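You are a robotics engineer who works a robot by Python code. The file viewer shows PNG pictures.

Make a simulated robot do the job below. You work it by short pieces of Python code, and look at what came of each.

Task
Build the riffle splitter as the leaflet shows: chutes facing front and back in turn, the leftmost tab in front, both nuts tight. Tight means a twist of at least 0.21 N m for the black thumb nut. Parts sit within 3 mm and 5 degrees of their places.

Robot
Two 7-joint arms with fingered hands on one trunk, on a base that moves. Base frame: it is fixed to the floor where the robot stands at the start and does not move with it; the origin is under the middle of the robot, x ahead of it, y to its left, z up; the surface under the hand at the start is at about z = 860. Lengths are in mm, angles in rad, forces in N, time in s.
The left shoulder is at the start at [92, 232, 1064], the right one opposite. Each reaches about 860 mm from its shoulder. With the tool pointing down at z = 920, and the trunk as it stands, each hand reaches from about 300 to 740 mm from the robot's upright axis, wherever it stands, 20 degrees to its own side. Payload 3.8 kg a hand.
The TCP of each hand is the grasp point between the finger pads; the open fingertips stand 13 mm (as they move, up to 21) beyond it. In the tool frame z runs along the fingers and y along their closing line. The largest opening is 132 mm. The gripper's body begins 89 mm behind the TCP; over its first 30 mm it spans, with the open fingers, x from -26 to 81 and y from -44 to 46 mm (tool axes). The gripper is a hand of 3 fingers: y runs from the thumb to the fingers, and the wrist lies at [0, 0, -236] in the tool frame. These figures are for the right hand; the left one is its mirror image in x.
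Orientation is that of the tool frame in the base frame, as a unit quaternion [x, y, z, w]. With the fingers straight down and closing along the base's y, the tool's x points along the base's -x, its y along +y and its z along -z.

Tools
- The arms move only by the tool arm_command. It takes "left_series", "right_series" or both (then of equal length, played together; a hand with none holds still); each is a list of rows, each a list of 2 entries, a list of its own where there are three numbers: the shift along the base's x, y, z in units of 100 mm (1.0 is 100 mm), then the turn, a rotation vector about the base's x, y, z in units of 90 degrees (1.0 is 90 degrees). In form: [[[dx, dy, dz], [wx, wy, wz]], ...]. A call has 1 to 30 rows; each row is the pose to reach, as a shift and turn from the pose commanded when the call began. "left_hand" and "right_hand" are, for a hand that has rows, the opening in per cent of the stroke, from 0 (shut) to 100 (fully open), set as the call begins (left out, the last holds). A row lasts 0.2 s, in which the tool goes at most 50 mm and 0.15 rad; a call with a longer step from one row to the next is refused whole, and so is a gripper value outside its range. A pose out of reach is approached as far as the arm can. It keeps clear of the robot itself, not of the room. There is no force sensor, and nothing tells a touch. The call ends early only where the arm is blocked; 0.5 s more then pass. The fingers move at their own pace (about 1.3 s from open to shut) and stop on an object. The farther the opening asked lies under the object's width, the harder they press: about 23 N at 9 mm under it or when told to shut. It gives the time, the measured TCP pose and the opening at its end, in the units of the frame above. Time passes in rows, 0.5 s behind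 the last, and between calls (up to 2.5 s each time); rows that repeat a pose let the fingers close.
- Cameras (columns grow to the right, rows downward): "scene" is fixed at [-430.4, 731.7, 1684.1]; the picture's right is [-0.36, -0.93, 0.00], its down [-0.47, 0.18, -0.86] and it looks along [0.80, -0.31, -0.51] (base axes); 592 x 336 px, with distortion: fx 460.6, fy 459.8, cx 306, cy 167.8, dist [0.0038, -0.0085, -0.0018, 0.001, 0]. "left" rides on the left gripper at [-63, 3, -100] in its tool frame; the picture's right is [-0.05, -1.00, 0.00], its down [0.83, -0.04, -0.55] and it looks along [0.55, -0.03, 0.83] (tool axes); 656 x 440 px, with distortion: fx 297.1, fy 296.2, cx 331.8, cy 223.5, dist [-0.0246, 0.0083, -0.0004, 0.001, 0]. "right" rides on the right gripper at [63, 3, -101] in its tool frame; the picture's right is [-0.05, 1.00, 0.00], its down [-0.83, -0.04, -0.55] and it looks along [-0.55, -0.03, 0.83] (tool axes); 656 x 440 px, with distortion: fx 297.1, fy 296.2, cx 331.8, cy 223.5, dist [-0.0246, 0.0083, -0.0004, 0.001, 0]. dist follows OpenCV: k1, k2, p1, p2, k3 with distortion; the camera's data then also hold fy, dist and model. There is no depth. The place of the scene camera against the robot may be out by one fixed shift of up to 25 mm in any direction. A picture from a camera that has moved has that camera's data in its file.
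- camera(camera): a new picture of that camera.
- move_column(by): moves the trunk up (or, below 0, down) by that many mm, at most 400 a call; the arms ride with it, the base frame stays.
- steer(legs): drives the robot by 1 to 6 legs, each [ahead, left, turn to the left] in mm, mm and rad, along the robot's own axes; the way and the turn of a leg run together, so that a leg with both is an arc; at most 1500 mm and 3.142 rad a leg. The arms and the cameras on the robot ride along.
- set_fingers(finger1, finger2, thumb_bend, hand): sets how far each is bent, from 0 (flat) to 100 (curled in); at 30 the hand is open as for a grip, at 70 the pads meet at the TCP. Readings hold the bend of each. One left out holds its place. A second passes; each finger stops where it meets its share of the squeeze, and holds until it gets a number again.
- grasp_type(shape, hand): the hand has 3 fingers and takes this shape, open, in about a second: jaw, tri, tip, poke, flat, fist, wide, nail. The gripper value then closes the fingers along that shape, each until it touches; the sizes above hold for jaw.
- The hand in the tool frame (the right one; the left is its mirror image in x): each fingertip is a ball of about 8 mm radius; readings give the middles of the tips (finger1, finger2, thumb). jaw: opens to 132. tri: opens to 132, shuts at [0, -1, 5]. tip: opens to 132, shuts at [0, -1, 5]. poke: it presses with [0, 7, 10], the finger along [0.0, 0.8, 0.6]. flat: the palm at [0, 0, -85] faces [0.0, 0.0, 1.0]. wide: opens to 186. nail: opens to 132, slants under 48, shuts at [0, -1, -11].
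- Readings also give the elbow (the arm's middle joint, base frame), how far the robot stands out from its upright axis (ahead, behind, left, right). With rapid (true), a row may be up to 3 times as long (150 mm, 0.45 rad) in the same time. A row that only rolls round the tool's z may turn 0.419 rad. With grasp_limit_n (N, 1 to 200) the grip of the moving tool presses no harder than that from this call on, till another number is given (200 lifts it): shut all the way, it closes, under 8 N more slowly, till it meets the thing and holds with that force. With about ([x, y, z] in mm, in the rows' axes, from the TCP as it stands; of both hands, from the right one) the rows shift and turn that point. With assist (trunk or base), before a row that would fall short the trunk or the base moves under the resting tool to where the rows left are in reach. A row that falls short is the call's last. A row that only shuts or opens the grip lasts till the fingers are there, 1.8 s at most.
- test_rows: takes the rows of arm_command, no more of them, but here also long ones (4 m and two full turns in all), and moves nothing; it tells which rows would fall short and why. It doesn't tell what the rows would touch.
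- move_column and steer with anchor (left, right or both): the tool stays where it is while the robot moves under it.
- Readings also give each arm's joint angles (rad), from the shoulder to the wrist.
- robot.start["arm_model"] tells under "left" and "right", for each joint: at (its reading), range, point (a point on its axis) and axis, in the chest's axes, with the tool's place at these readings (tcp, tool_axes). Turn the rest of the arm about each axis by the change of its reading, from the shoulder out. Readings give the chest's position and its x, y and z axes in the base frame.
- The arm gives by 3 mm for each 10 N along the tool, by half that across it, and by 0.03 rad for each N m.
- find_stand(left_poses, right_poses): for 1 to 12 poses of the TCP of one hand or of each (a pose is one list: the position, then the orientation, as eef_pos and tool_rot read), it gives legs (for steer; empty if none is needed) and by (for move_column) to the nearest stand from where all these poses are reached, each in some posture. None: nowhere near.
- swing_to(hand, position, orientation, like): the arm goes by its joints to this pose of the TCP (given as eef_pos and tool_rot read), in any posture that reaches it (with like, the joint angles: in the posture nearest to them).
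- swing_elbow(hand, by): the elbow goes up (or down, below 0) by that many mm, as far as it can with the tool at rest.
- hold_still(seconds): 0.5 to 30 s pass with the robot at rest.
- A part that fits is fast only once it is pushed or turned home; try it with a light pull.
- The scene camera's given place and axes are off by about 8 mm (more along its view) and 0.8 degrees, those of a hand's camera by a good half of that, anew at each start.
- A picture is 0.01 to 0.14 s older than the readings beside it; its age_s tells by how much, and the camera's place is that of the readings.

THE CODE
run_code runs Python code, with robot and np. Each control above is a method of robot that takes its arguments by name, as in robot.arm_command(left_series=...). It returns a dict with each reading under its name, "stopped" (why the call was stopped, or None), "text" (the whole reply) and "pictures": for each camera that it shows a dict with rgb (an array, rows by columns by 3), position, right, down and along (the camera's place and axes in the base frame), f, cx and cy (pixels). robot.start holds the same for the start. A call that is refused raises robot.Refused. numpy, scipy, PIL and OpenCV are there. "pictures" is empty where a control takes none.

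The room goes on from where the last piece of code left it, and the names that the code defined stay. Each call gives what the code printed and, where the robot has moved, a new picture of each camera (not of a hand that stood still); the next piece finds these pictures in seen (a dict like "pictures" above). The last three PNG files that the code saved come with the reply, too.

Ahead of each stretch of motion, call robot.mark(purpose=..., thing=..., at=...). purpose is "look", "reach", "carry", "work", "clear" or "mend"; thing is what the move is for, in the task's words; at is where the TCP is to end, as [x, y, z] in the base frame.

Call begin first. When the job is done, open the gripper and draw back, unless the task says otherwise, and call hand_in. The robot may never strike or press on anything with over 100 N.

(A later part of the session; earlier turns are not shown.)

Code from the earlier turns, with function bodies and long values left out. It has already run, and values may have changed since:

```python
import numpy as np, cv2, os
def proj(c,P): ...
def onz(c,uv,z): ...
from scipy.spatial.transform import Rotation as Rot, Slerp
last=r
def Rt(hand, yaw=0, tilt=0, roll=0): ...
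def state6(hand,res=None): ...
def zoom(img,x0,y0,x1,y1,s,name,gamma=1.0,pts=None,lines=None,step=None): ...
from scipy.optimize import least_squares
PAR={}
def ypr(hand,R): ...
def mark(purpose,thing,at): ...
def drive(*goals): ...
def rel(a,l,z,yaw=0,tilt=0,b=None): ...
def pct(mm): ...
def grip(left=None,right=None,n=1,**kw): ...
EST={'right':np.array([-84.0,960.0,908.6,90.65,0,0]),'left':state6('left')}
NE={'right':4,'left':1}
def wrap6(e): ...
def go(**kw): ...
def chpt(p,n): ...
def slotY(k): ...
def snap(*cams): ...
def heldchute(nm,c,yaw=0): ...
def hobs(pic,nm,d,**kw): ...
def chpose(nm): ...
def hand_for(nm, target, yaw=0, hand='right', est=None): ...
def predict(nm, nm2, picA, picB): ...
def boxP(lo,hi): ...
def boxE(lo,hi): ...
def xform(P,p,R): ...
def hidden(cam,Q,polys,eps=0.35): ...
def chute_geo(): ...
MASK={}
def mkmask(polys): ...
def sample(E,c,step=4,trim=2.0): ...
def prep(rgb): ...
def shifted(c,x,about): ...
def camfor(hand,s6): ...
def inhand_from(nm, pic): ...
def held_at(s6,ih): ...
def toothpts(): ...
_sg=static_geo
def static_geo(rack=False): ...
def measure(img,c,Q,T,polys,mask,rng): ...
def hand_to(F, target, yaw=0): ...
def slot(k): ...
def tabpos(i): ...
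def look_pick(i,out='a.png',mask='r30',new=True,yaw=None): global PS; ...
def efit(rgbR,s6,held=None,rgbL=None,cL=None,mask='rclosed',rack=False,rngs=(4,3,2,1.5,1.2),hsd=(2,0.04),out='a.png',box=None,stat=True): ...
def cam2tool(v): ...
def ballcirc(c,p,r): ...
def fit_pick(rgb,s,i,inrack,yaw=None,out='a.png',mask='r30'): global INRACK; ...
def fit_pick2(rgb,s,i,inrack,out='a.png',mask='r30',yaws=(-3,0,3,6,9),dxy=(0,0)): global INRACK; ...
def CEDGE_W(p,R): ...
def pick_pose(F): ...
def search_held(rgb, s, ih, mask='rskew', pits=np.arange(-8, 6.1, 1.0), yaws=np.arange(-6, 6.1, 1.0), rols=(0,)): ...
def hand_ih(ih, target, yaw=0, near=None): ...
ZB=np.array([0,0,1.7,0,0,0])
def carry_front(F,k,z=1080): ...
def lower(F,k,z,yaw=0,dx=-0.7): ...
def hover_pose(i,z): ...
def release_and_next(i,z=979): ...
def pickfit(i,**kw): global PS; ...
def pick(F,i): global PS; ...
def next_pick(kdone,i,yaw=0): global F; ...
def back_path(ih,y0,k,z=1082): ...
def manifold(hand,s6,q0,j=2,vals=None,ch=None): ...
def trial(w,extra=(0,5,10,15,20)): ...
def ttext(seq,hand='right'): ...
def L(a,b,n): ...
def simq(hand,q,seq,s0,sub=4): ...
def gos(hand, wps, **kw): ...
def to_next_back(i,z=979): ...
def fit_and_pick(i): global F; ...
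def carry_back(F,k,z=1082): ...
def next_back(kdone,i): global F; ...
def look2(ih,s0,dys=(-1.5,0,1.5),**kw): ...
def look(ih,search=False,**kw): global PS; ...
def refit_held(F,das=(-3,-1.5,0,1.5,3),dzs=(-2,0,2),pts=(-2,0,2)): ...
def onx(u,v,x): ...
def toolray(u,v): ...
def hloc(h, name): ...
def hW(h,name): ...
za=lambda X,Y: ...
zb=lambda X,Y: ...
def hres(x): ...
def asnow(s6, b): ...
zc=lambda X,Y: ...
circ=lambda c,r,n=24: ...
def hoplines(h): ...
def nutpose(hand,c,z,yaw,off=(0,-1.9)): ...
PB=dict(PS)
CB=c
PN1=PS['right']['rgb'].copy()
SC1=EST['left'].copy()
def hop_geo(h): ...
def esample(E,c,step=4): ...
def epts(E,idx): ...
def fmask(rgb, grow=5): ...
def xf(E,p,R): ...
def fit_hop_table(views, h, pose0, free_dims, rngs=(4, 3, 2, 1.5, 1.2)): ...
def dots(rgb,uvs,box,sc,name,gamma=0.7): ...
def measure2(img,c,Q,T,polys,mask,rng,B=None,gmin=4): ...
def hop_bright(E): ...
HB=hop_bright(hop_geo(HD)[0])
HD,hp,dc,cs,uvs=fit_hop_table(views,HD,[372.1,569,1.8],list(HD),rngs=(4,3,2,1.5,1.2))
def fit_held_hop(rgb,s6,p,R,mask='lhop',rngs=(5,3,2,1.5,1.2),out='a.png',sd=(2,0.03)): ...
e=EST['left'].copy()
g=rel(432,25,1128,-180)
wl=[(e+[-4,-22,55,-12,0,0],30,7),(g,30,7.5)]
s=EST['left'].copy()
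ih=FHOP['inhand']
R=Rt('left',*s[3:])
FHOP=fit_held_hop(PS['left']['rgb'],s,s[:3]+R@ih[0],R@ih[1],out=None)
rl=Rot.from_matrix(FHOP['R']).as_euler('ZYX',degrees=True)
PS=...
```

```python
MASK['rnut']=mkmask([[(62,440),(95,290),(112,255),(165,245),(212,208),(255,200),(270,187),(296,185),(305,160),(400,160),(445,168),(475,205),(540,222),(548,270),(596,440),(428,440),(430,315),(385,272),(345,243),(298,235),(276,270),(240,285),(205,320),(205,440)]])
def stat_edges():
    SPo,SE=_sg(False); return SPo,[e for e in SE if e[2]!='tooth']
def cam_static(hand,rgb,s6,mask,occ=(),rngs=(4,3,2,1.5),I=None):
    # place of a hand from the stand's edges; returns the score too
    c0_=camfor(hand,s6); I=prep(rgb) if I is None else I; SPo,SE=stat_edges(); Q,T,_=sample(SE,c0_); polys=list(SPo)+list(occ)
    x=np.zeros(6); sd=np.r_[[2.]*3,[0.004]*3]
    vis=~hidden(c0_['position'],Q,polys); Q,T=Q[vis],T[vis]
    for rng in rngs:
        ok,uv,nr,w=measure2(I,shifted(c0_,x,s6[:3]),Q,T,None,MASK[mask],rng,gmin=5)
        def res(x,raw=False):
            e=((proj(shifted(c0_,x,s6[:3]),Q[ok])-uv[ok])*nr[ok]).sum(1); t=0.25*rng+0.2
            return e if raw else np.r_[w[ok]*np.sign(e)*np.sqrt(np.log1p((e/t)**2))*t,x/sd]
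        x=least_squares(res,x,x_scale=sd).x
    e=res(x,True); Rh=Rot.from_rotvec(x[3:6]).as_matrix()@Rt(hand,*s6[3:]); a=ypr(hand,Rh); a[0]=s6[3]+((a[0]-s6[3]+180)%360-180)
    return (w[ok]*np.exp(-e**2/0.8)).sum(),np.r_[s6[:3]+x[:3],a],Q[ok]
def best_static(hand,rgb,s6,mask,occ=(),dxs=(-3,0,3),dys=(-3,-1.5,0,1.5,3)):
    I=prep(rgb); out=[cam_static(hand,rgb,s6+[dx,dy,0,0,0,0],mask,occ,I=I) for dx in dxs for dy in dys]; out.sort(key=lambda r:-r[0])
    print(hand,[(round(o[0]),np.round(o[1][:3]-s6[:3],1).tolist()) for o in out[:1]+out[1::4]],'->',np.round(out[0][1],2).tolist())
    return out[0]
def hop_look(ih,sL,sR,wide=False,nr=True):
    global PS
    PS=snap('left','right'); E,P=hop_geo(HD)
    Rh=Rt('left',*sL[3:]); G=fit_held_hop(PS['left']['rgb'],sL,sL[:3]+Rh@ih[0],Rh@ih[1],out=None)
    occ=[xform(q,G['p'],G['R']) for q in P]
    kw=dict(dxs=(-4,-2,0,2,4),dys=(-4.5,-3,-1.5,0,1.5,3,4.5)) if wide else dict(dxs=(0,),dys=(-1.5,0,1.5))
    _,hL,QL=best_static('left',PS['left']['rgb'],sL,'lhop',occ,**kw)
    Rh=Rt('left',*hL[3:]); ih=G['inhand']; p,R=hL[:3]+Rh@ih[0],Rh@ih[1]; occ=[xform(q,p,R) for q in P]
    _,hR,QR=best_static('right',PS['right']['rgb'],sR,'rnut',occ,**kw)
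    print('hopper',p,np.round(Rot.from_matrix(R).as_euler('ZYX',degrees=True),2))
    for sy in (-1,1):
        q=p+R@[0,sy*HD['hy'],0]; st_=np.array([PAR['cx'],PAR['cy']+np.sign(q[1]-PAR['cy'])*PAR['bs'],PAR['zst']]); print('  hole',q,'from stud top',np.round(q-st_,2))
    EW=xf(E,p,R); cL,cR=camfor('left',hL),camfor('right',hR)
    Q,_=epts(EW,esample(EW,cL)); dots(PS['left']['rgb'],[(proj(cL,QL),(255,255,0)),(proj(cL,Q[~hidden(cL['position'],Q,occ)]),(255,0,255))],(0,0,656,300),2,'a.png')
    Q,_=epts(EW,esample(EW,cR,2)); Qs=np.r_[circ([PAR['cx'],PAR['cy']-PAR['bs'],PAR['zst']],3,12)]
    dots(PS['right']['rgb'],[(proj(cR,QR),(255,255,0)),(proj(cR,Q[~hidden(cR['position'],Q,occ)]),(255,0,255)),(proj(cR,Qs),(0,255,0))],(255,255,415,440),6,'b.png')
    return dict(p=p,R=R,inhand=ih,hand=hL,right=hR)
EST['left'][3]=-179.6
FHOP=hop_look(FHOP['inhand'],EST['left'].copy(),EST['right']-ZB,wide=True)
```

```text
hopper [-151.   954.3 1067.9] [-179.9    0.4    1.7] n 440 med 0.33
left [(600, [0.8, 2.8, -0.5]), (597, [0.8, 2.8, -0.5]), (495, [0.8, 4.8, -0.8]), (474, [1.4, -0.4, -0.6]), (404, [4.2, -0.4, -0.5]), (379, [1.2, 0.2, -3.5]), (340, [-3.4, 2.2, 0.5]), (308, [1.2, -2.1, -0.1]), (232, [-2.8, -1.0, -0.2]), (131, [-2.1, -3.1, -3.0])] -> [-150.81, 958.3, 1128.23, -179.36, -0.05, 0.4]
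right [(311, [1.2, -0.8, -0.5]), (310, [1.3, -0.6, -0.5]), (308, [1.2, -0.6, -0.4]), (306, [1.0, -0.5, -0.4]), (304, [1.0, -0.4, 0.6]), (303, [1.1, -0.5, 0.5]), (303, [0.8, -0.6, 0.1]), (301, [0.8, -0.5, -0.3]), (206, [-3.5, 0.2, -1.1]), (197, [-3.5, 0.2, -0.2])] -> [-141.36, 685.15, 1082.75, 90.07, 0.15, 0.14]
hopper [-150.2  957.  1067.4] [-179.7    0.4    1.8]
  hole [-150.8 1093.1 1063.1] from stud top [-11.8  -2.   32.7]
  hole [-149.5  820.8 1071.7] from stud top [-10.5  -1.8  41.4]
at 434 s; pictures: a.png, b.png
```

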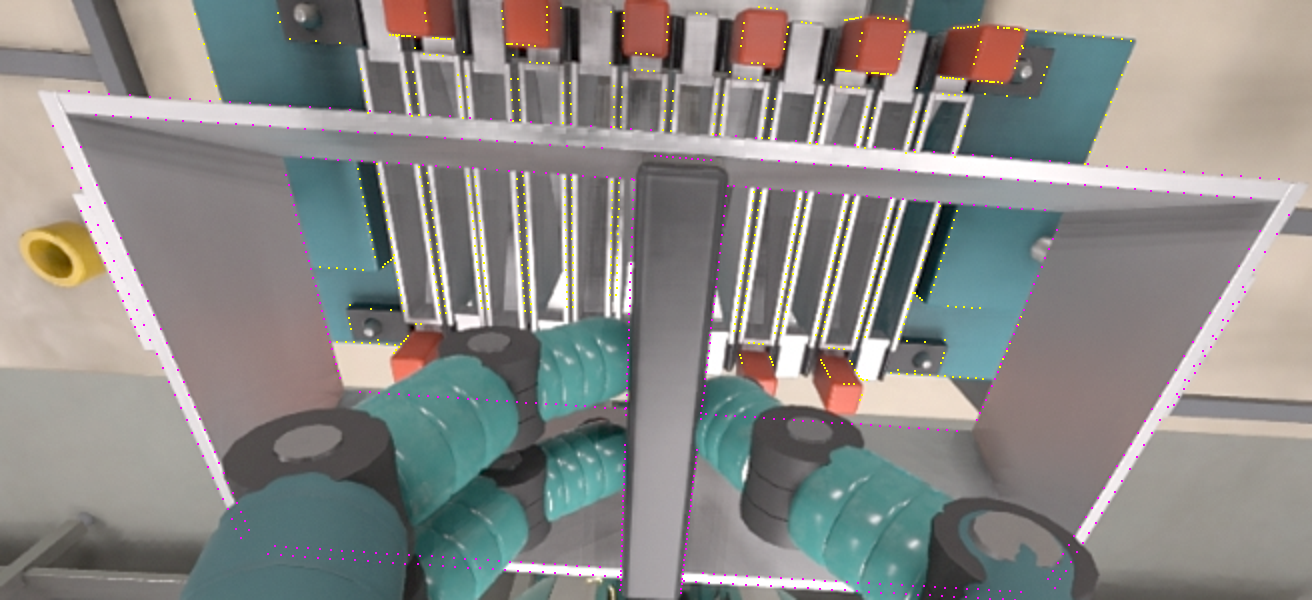

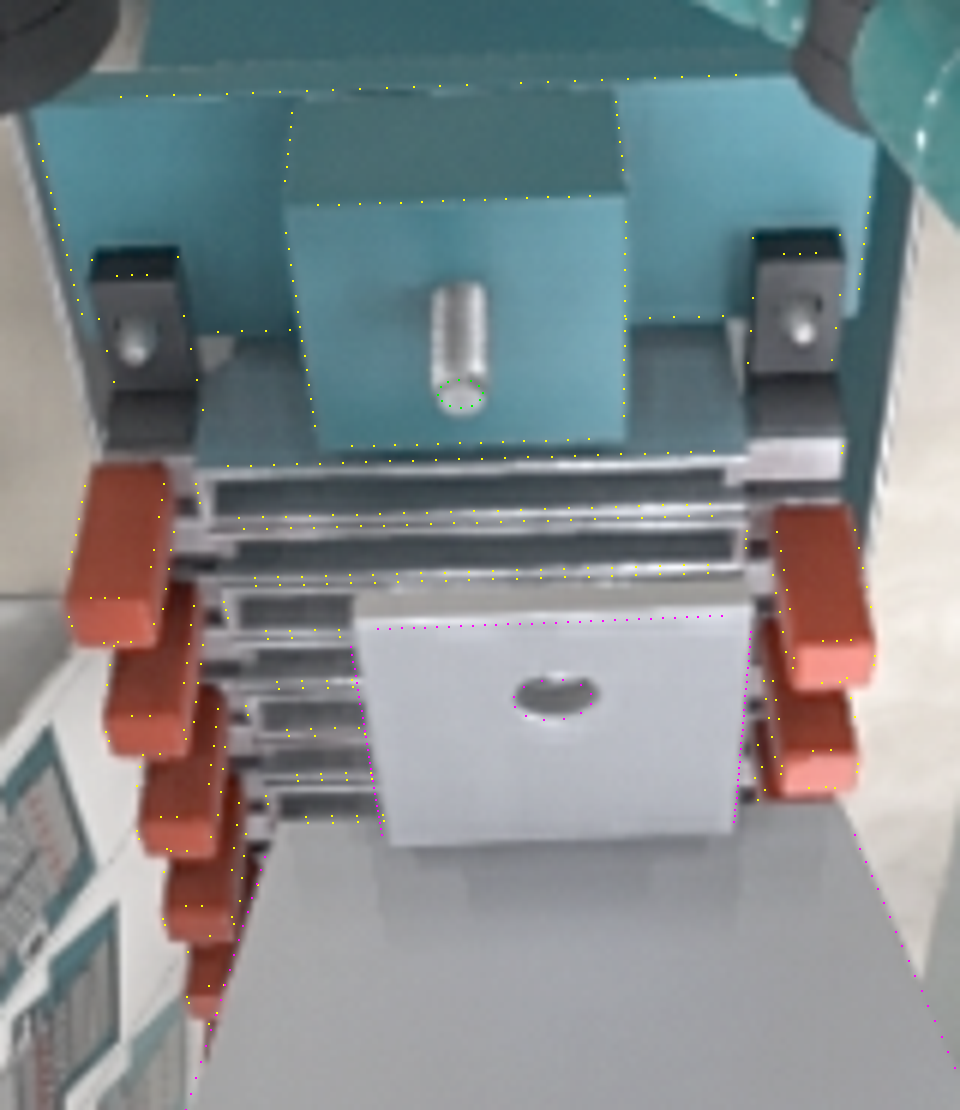

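```python
def hop_hand(ih,z,dx=0,dy=0,roll=0):
    Rc=Rot.from_euler('ZYX',[180,0,roll],degrees=True).as_matrix(); Rh=Rc@ih[1].T; a=ypr('left',Rh); a[0]=-180+((a[0]+180+180)%360-180)
    return np.r_[np.array([PAR['cx']+dx,PAR['cy']+dy,z])-Rh@ih[0],a]
EST['left']=FHOP['hand'].copy(); ih=FHOP['inhand']; HR=FHOP['right']
mark('carry','hopper, onto the two studs',hop_hand(ih,1012.6))
go(left=[(hop_hand(ih,1048),10,1.5),(hop_hand(ih,1034.5),6)],learn=False)
FHOP=hop_look(ih,EST['left'].copy(),HR)
```

```text
left 6 rows est [-139.2  958.3 1095.3 -179.6    0.4   -1.4] reading off [ 0.7 -1.8  2.  -0.1 -0.1  0.1] open 11.0 t 435.1
hopper [-138.9  958.7 1034.5] [180.    0.1  -0.1] n 432 med 0.33
left [(529, [-0.1, -0.7, 0.3]), (527, [-0.1, -0.7, 0.3])] -> [-139.25, 957.57, 1095.69, -179.56, 0.29, -1.39]
right [(196, [-0.1, -0.8, -1.4]), (193, [-0.2, -0.9, -1.3])] -> [-141.5, 684.35, 1081.37, 90.04, 0.51, 0.07]
hopper [-138.9  958.  1034.8] [-180.     0.1   -0.1]
  hole [-139.  1094.2 1035. ] from stud top [ 0.  -0.9  4.6]
  hole [-138.8  821.8 1034.7] from stud top [ 0.2 -0.8  4.4]
at 435 s; pictures: scene, left, a.png, b.png
```

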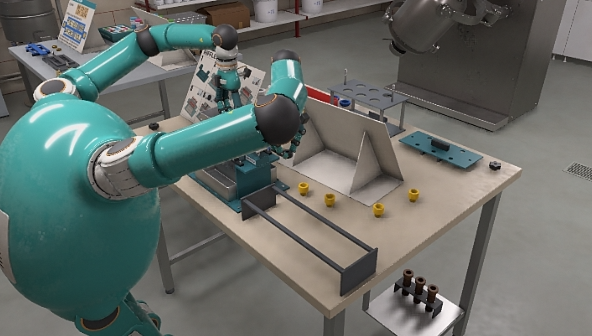

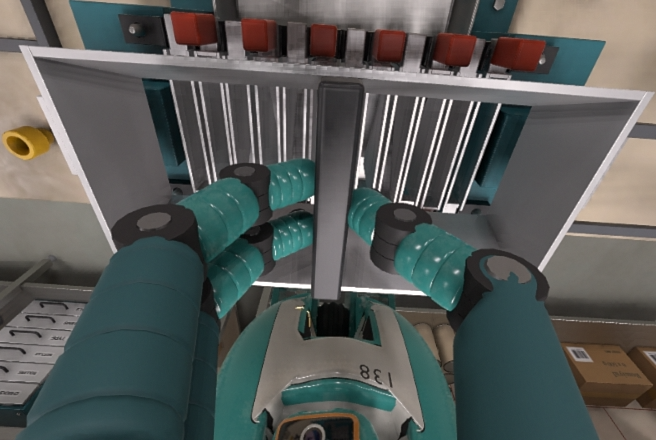

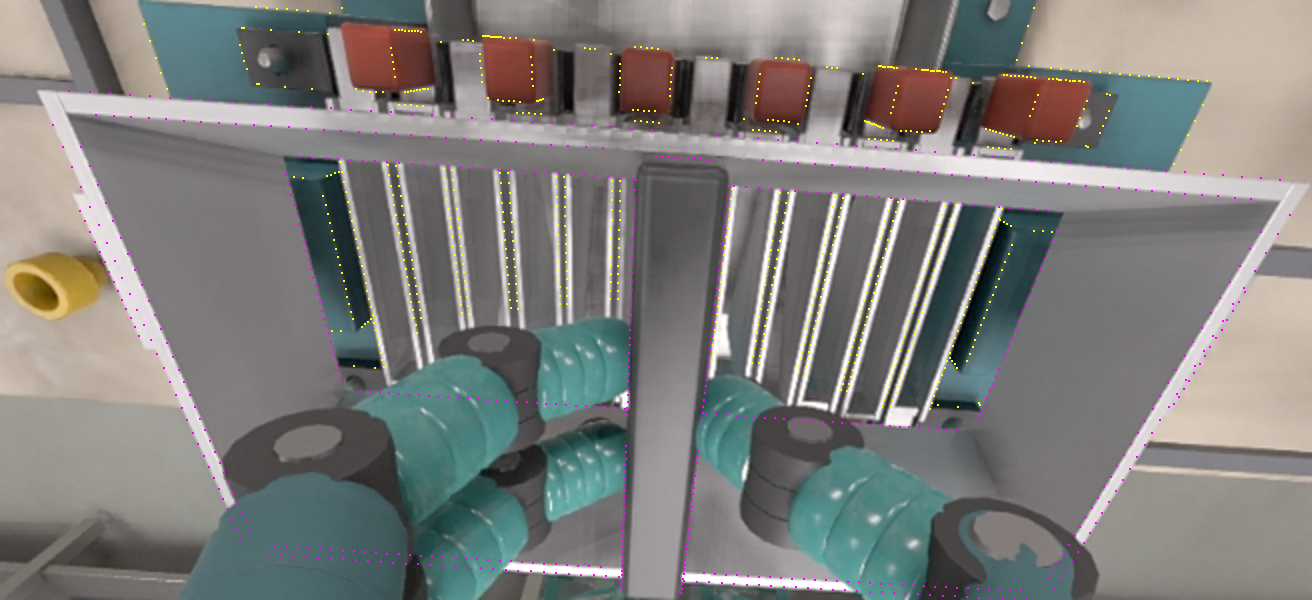

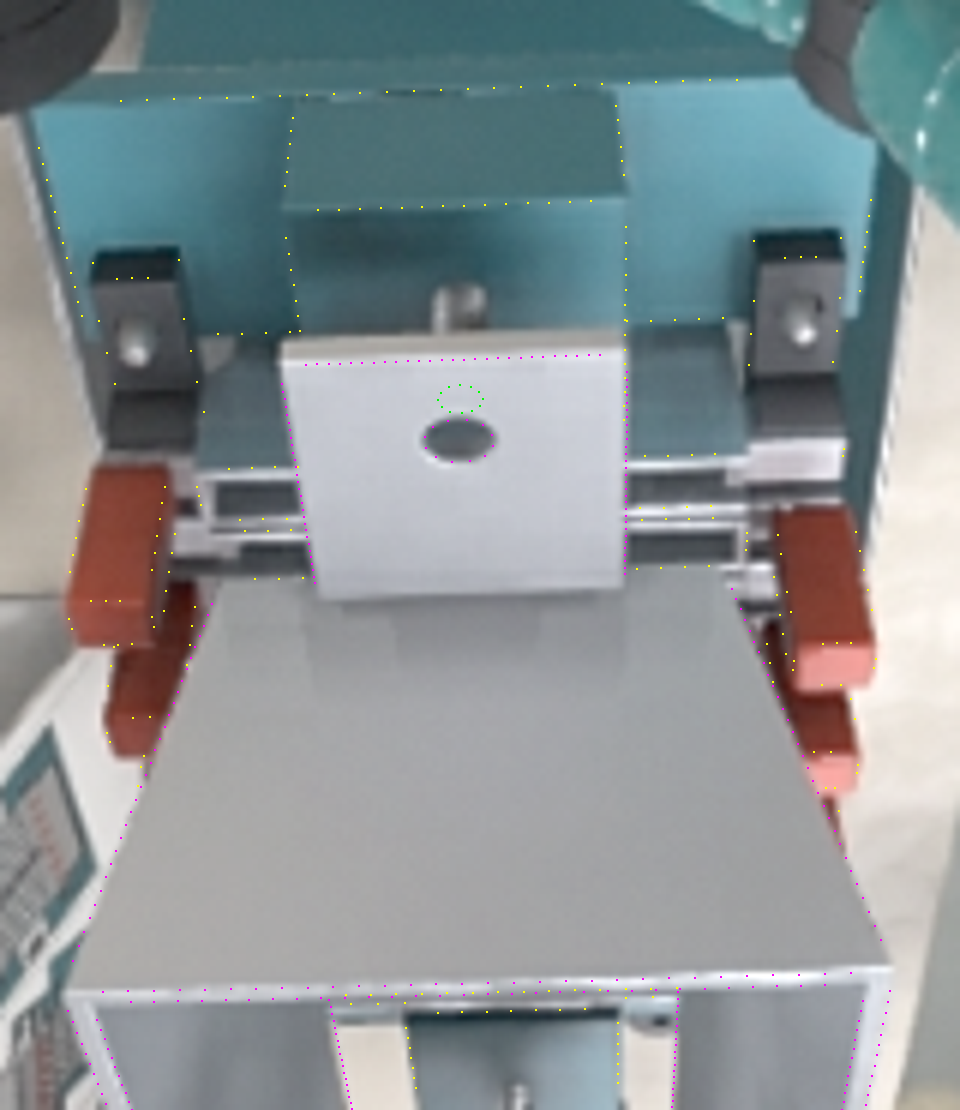

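```python
EST['left']=FHOP['hand'].copy(); ih=FHOP['inhand']
go(left=[(hop_hand(ih,1032.5),1.5,1),(hop_hand(ih,1024),2.5)],learn=False)
FHOP=hop_look(ih,EST['left'].copy(),HR)
```

```text
left 7 rows est [-139.2  958.5 1084.8 -179.6    0.4   -1.3] reading off [ 0.2 -1.6  0.6 -0.2 -0.2 -0. ] open 11.0 t 436.7
hopper [-139.1  958.8 1024. ] [180.  -0.   0.] n 437 med 0.32
left [(528, [0.1, -0.4, -0.3]), (521, [0.0, -0.6, -0.2])] -> [-139.12, 958.07, 1084.52, -179.53, 0.34, -1.32]
right [(216, [-0.4, -0.8, -1.0]), (215, [-0.5, -0.8, -1.0])] -> [-141.8, 684.35, 1081.71, 90.01, 0.35, -0.02]
hopper [-138.9  958.4 1023.7] [-179.9    0.1    0.1]
  hole [-139.  1094.6 1023.5] from stud top [-0.  -0.5 -6.8]
  hole [-138.8  822.2 1023.8] from stud top [ 0.2 -0.5 -6.5]
at 437 s; pictures: scene, left, a.png, b.png
```

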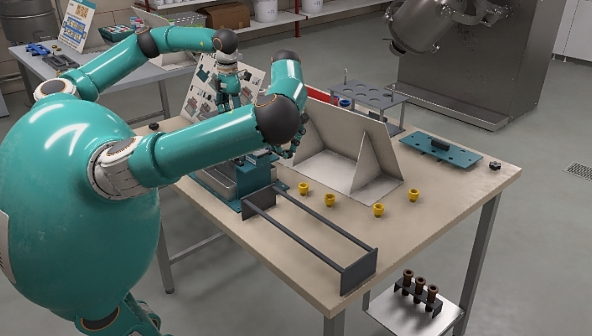

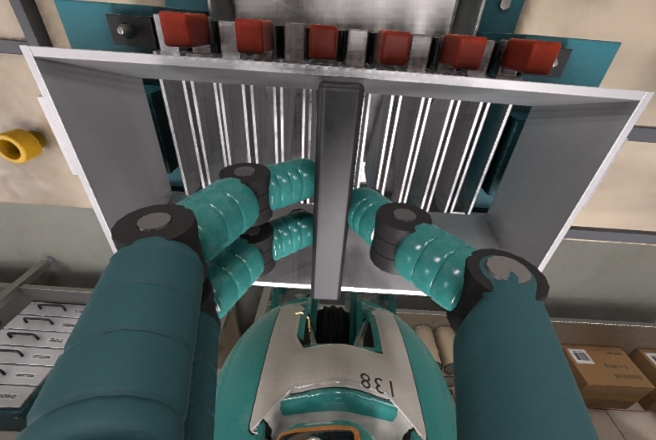

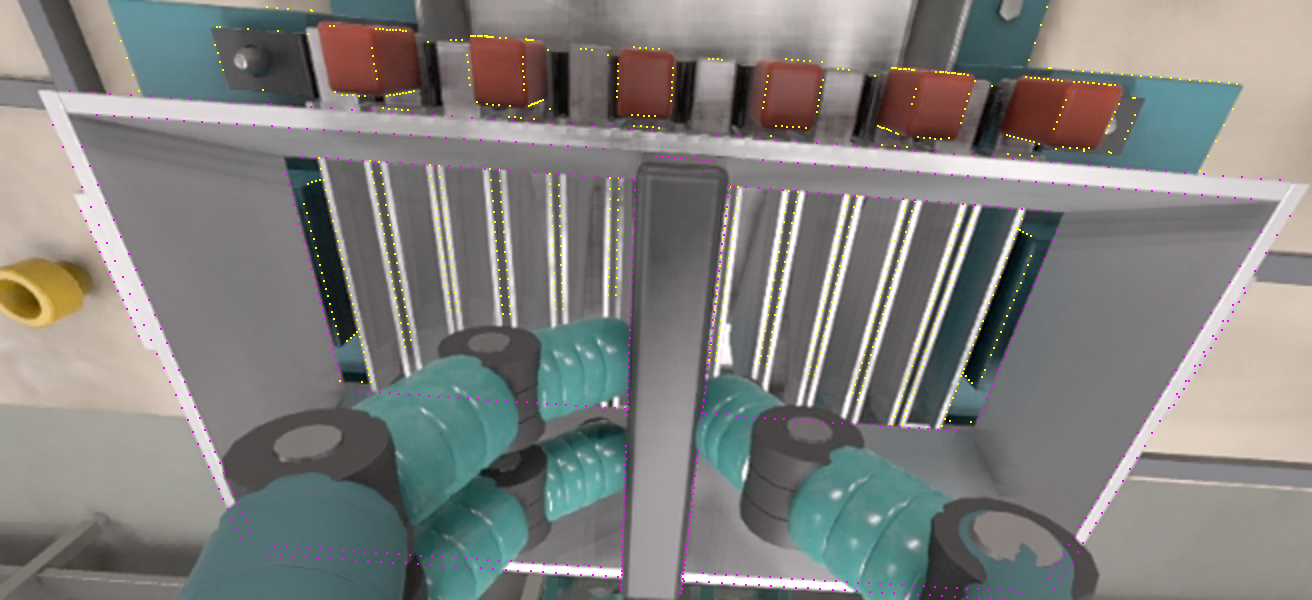

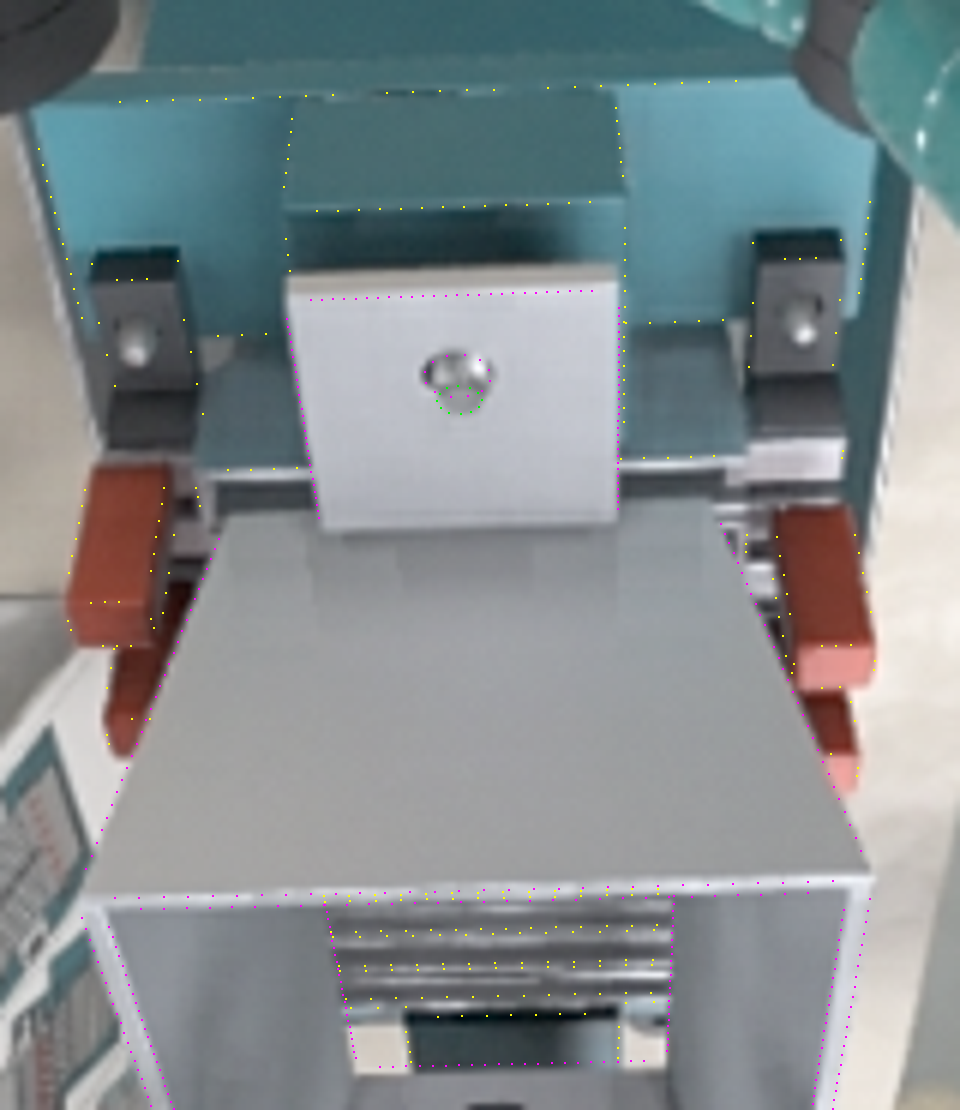

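```python
EST['left']=(FHOP['hand']+EST['left'])/2; ih=FHOP['inhand']
go(left=[(hop_hand(ih,1012.2),3)],learn=False)
FHOP=hop_look(ih,EST['left'].copy(),HR)
```

```text
left 6 rows est [-139.2  958.5 1073.1 -179.6    0.4   -1.4] reading off [ 0.9 -0.1  2.5 -0.2 -0.2  0. ] open 11.0 t 438.1
hopper [-139.2  958.8 1012.4] [180.   -0.2   0.1] n 437 med 0.37
left [(488, [-0.0, 0.9, 0.8]), (486, [0.1, 0.9, 0.9])] -> [-139.17, 959.33, 1073.88, -179.52, 0.32, -1.26]
right [(227, [0.4, -0.3, -0.4]), (223, [0.4, -0.4, -0.3])] -> [-140.96, 684.87, 1082.33, 90.18, 0.26, 0.12]
hopper [-139.1  959.5 1013.2] [-179.9   -0.1    0.2]
  hole [-139.2 1095.8 1012.8] from stud top [ -0.2   0.7 -17.6]
  hole [-138.9  823.3 1013.6] from stud top [  0.1   0.7 -16.8]
at 438 s; pictures: scene, left, a.png, b.png
```

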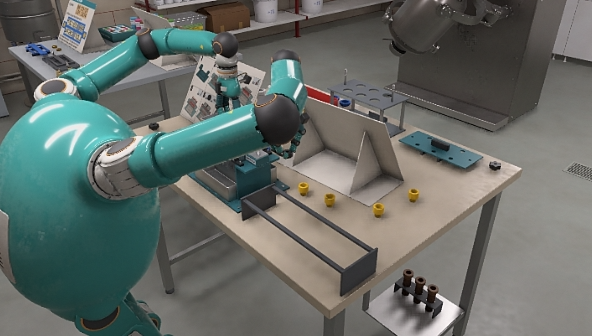

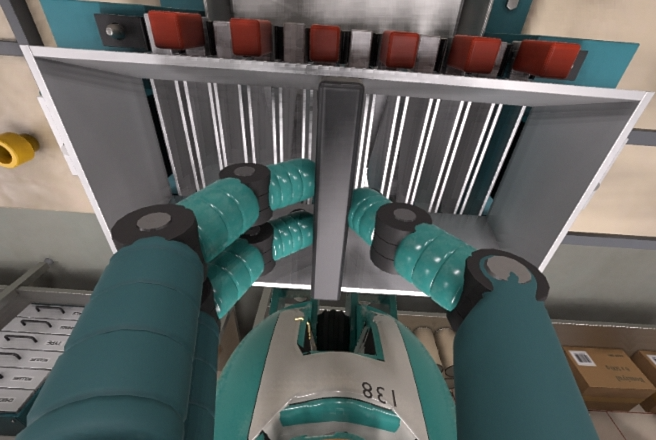

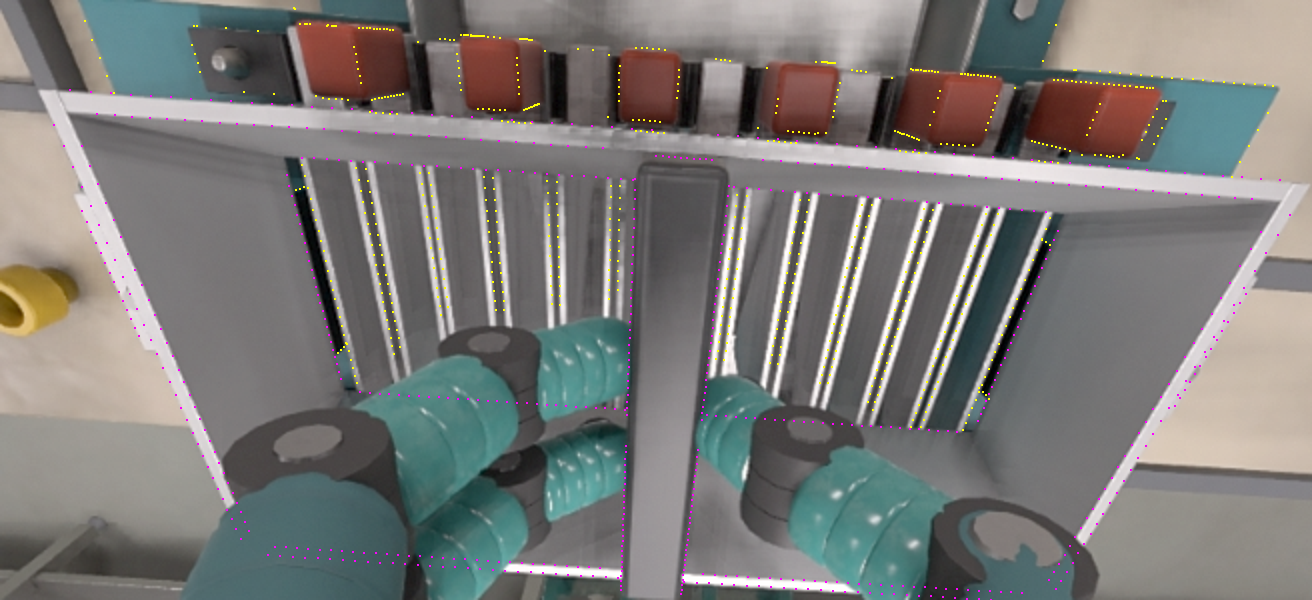

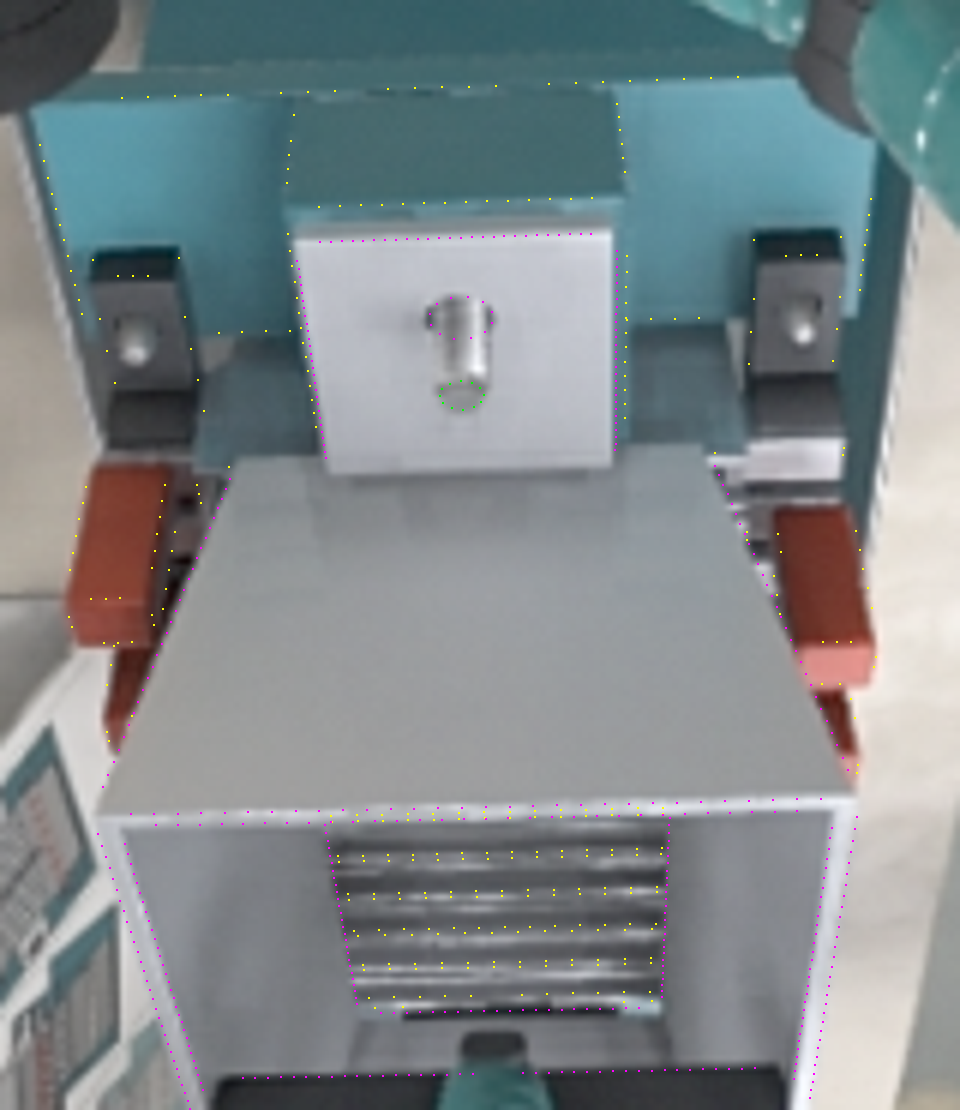

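```python
ND=dict(R=13.0,h=13.0,hr=4.25,Rk=13.9)
def nut_pts(nd,n=48):
    a=np.linspace(0,2*np.pi,n,endpoint=False); u=np.c_[np.cos(a),np.sin(a),0*a]; t=np.c_[-np.sin(a),np.cos(a),0*a]
    return u,t
def toolcam(hand):
    d=dict(camfor(hand,np.zeros(6))); return d      # the hand at the origin, upright, yaw 0
def fit_nut(rgb,c,p,R,mask,use=('top','hole','hbot'),rngs=(4,2.5,1.5),free=(),sdR=0.03,sdp=(3,3,3),nd=None,verbose=True):
    nd=dict(nd or ND); I=prep(rgb); u,t=nut_pts(nd); x=np.r_[np.zeros(5),[nd[k] for k in free]]; x0=x.copy(); sd=np.r_[sdp,sdR,sdR,[1.0]*len(free)]
    def un(x):
        n2=dict(nd); n2.update(zip(free,x[5:])); R2=R@Rot.from_rotvec([x[3],x[4],0]).as_matrix(); p2=p+x[:3]
        Q={'top':u*n2['R'],'hole':u*n2['hr'],'hbot':u*n2['hr']-[0,0,n2['h']],'bot':u*(n2['R']+0.45)-[0,0,n2['h']]}
        return {k:Q[k]@R2.T+p2 for k in use},p2,R2,n2
    for rng in rngs:
        Q,p2,R2,n2=un(x); M={}; v=R2.T@(c['position']-p2); v2=np.r_[v[:2],0]/np.linalg.norm(v[:2]); f=u@v2
        for k in use:
            B={'top':None,'hole':u@R2.T,'hbot':None,'bot':None}[k]
            ok,uv,nr,w=measure2(I,c,Q[k],t@R2.T,None,MASK[mask],rng,B,gmin=3)
            if k=='top': ok&=f>0.3
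            if k=='bot': ok&=f>0.5
            if k=='hbot':
                q=(Q[k]-p2)@R2; d=v-q; hit=q+d*(-q[:,2]/d[:,2])[:,None]; ok&=np.hypot(hit[:,0],hit[:,1])<n2['hr']-0.4
            M[k]=(ok,uv,nr,w)
        def res(x,raw=False):
            Q=un(x)[0]; o=[]
            for k in use:
                ok,uv,nr,w=M[k]
                if ok.sum()==0: o.append(np.zeros(0)); continue
                e=((proj(c,Q[k][ok])-uv[ok])*nr[ok]).sum(1); tt=0.25*rng+0.2
                o.append(e if raw else (0.4 if k=='bot' else 1)*w[ok]*np.sign(e)*np.sqrt(np.log1p((e/tt)**2))*tt*3)
            return o if raw else np.concatenate(o+[(x-x0)/sd])
        s=least_squares(res,x,x_scale=sd); x=s.x
    Q,p2,R2,n2=un(x); sg=np.sqrt(np.diag(np.linalg.inv(s.jac.T@s.jac)))
    if verbose: print('nut top',np.round(p2,2),'axis lean',np.round(np.degrees(R2[:2,2]),1),'sd',np.round(sg,2),{k:round(n2[k],2) for k in free},[(len(e),round(float(np.median(np.abs(e))),2)) for e in res(x,True) if len(e)])
    return p2,R2,[proj(c,Q[k][M[k][0]]) for k in use if M[k][0].any()],n2
# sizes from the picture where it lay free on the table
p,R,uvs,n2=fit_nut(PB['right']['rgb'],CB,np.array([273.6,521.3,873.5]),np.eye(3),'none',use=('top','hole','bot'),free=('R','hr'),sdR=0.001,sdp=(3,3,0.05))
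ND.update(n2)
MASK['rfing']=mkmask([[(200,260),(250,198),(270,188),(296,192),(304,214),(290,240),(260,280)],[(344,178),(355,160),(440,160),(440,290),(380,265),(343,240),(345,218),(358,212),(360,205),(346,195)]])
ct=toolcam('right'); p0=onz(ct,(327.7,209),-2.5)[0]
for img_ in (PN1,PS['right']['rgb']):
    p,R,uvs,_=fit_nut(img_,ct,p0,np.eye(3),'rfing',use=('top','hole','hbot','bot'),sdp=(3,3,0.8))
    if img_ is PN1: dots(img_,[(q,(255,0,255)) for q in uvs],(280,155,375,245),10,'a.png'); NUTR=(p,R)
for nm,uv,x in (('thumb k1',(238,217),8.5),('thumb k2',(140,270),10),('f1 k1',(421,177),20.5),('f1 k2',(503,230),22)): print(nm,onx(*uv,x))
zoom(PS['right']['rgb'],90,150,560,330,3,'b.png',gamma=0.6)
```

```text
nut top [273.6 521.4 873.5] axis lean [-0.  0.] sd [0.  0.  0.1 0.  0.  0.1 0. ] {'R': np.float64(13.02), 'hr': np.float64(4.09)} [(20, 0.09), (48, 0.04), (14, 1.13)]
nut top [ 0.7  2.4 -1. ] axis lean [0.2 1.2] sd [0.2 0.  0.3 0.  0. ] {} [(12, 0.06), (48, 0.17), (4, 0.06), (13, 0.66)]
nut top [ 2.   1.8 -2.6] axis lean [ 3.3 -1.4] sd [0.3 0.1 0.5 0.  0. ] {} [(12, 0.79), (48, 0.27), (7, 0.83)]
thumb k1 [  8.5 -28.  -16.7]
thumb k2 [ 10.  -47.2 -44.2]
f1 k1 [ 20.5  33.4 -16.3]
f1 k2 [ 22.   43.6 -48.5]
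b.png u=89.5+X/3  v=149.5+Y/3
at 438 s; pictures: a.png, b.png
```

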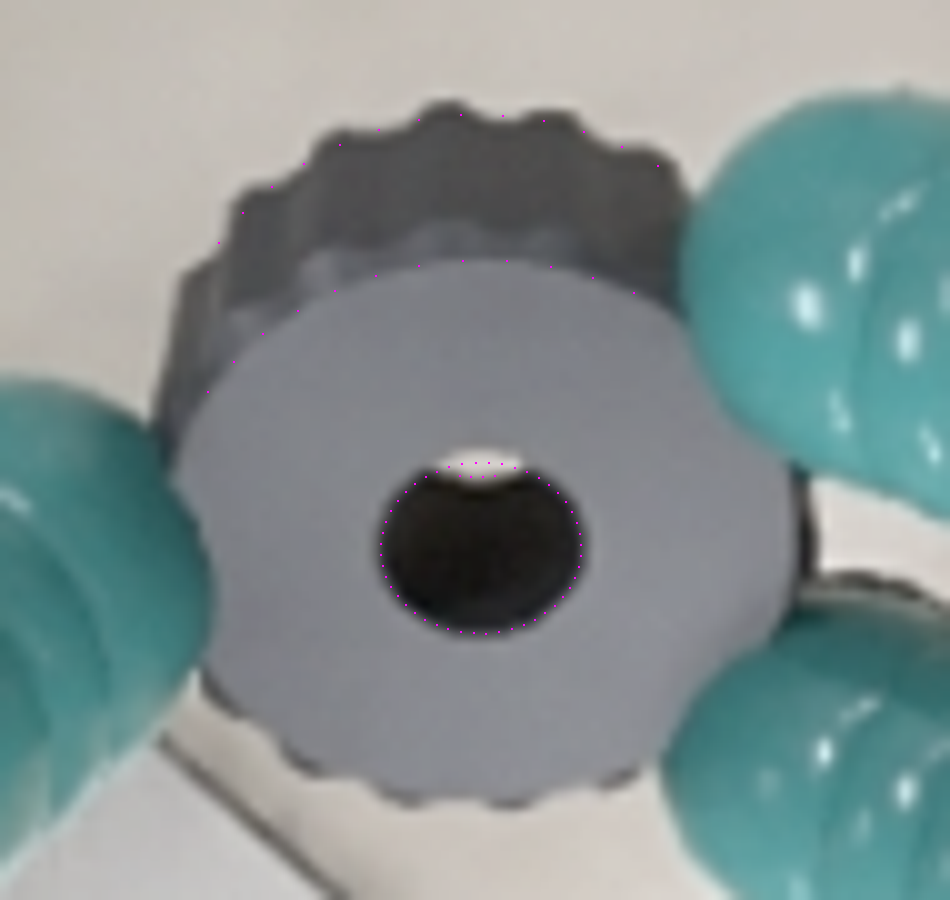

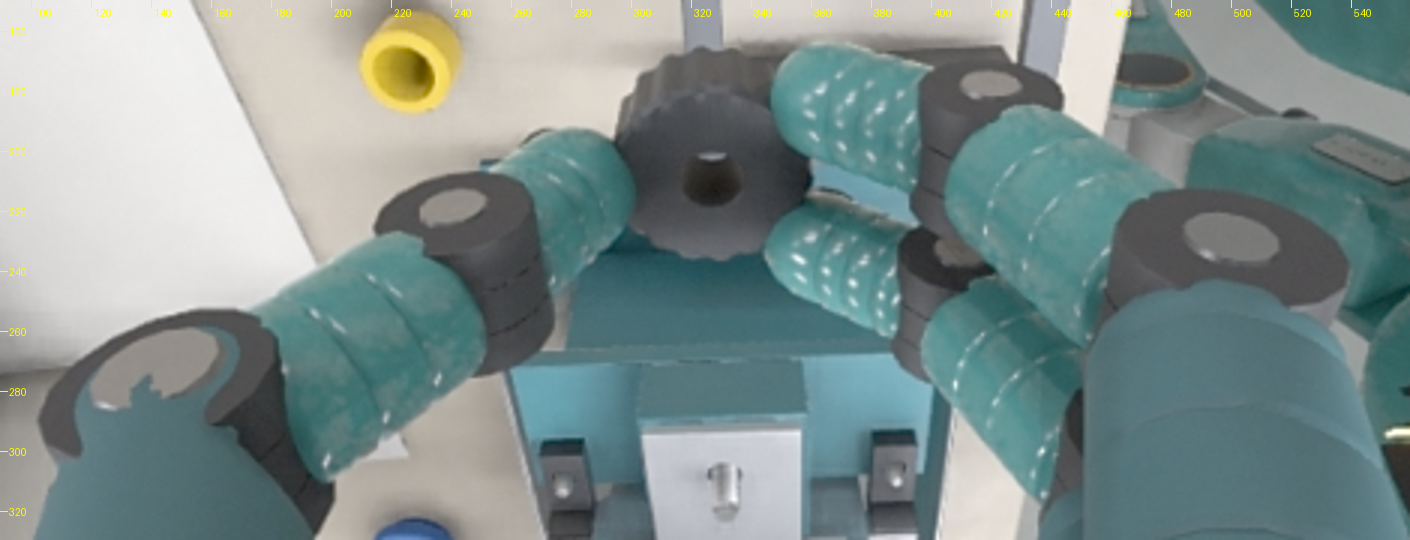

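```python
SR=np.array([PAR['cx'],PAR['cy']-PAR['bs'],PAR['zst']]); SL=np.array([PAR['cx'],PAR['cy']+PAR['bs'],PAR['zst']])
NOFF={'right':onz(ct,(326.8,209.4),-2.3)[0]}; print(NOFF)
def nut_hand(hand,top,yaw,off=None):
    off=NOFF[hand] if off is None else off
    return np.r_[np.array(top,float)-Rot.from_euler('z',yaw,degrees=True).apply(off),yaw,0,0]
N1=np.array([-190.9,1410.7,873.6])
EST['left']=(FHOP['hand']+EST['left'])/2; e=EST['left'].copy(); EST['right']=HR.copy()
mark('clear','hopper',e[:3]+[0,0,40])
grip(left=pct(38))
mark('carry','thumb nut, onto the right stud',nut_hand('right',SR+[0,0,12],133))
g1=nutpose('left',N1,910,-90,off=(0,1.0))
wl=[(e+[0,0,25,0,0,0],14),(np.r_[e[0]-5,e[1]+30,1135,-172,0,0],40),(np.r_[g1[0]+5,1300,1090,-105,0,0],45,8.2),(np.r_[g1[0],g1[1]-5,985,-90,0,0],45),(g1,28)]
wr=[(EST['right']+[0,8,0,5,0,0],2.5),(nut_hand('right',SR+[0,-14,40],128),25),(nut_hand('right',SR+[0,0,30],133),8),(nut_hand('right',SR+[0,0,19],133),5)]
go(left=wl,right=wr,learn=False)
PS=snap('left','right')
```

```text
{'right': array([ 1.4,  1.9, -2.3])}
left [-139.6  958.  1072.9 -179.8    0.2   -1.4] open 38.1 [[-12.0, 27.3, 4.2], [11.7, 26.2, 4.6], [0.1, -27.0, 4.3]] None t 439.3
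left 19 rows est [-189.9 1410.7  910.   -90.     0.     0. ] reading off [-0.7 -1.2  0.1 -0.3  0.2 -0.4] open 39.0 t 443.5
right 19 rows est [-136.6  822.9 1051.6  133.     0.     0. ] reading off [-1.2  1.4  2.6 -0.5 -0.2 -0. ] open 20.7 t 443.5
at 444 s; pictures: scene, right, left
```

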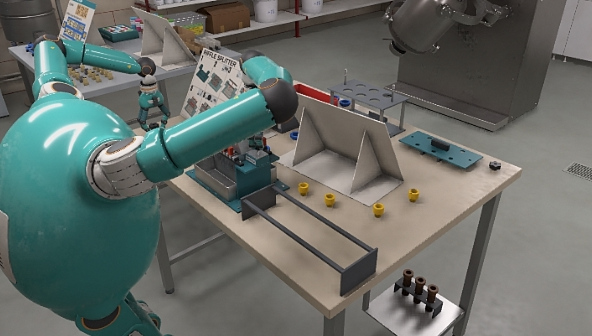

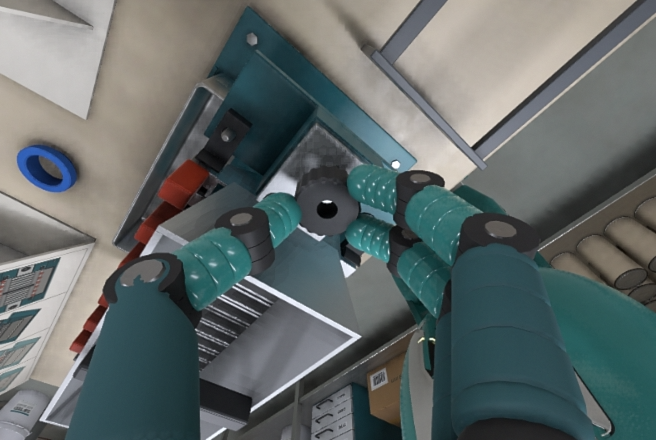

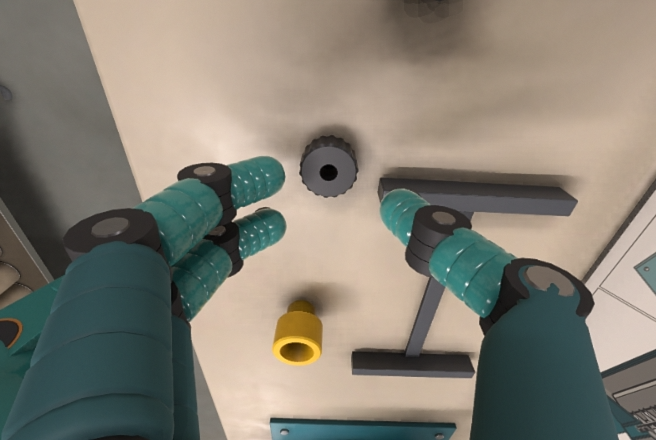

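```python
HOPW=(np.array([-139.05,959.2,1012.9]),Rot.from_euler('z',180.05,degrees=True).as_matrix())
def stat_edges():
    SPo,SE=_sg(False); E,P=hop_geo(HD)
    return list(SPo)+[xform(q,*HOPW) for q in P],[e for e in SE if e[2]!='tooth']+[e for e in xf(E,*HOPW) if e[2] not in('botSi','botEi','barB','hole')]
def nut_look(hand,mask,s=None,box=(150,60,470,380),sc=3,dxs=(-1.5,0,1.5),dys=(-1.5,0,1.5)):
    global PS
    PS=dict(PS); PS.update(snap(hand)); zb=ZB if hand=='right' else 0*ZB
    s=EST[hand]+wrap6(state6(hand)-zb-EST[hand])*0.35 if s is None else s
    _,h,Q=best_static(hand,PS[hand]['rgb'],s,mask,dxs=dxs,dys=dys); c=camfor(hand,h)
    return h,c,Q
hR,c,Q=nut_look('right','rnut')
pn=hR[:3]+Rt('right',*hR[3:])@Rt('right',0,0,0).T@NOFF['right']; print('nut top',pn,'from stud',pn-SR)
dots(PS['right']['rgb'],[(proj(c,Q),(255,255,0)),(proj(c,circ(pn,4.1)),(255,0,255)),(proj(c,circ(SR,3)),(0,255,0)),(proj(c,circ(np.r_[SR[:2],1016],4)),(0,255,0))],(130,0,450,350),4,'a.png',gamma=0.6)
```

```text
right [(483, [1.6, -0.3, -0.7]), (477, [1.6, -0.3, -0.7]), (346, [1.6, 1.2, 0.9])] -> [-135.5, 823.09, 1051.2, 132.8, -0.18, -0.1]
nut top [-137.9  822.8 1048.9] from stud [ 1.1  0.2 18.6]
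at 444 s; pictures: a.png
```

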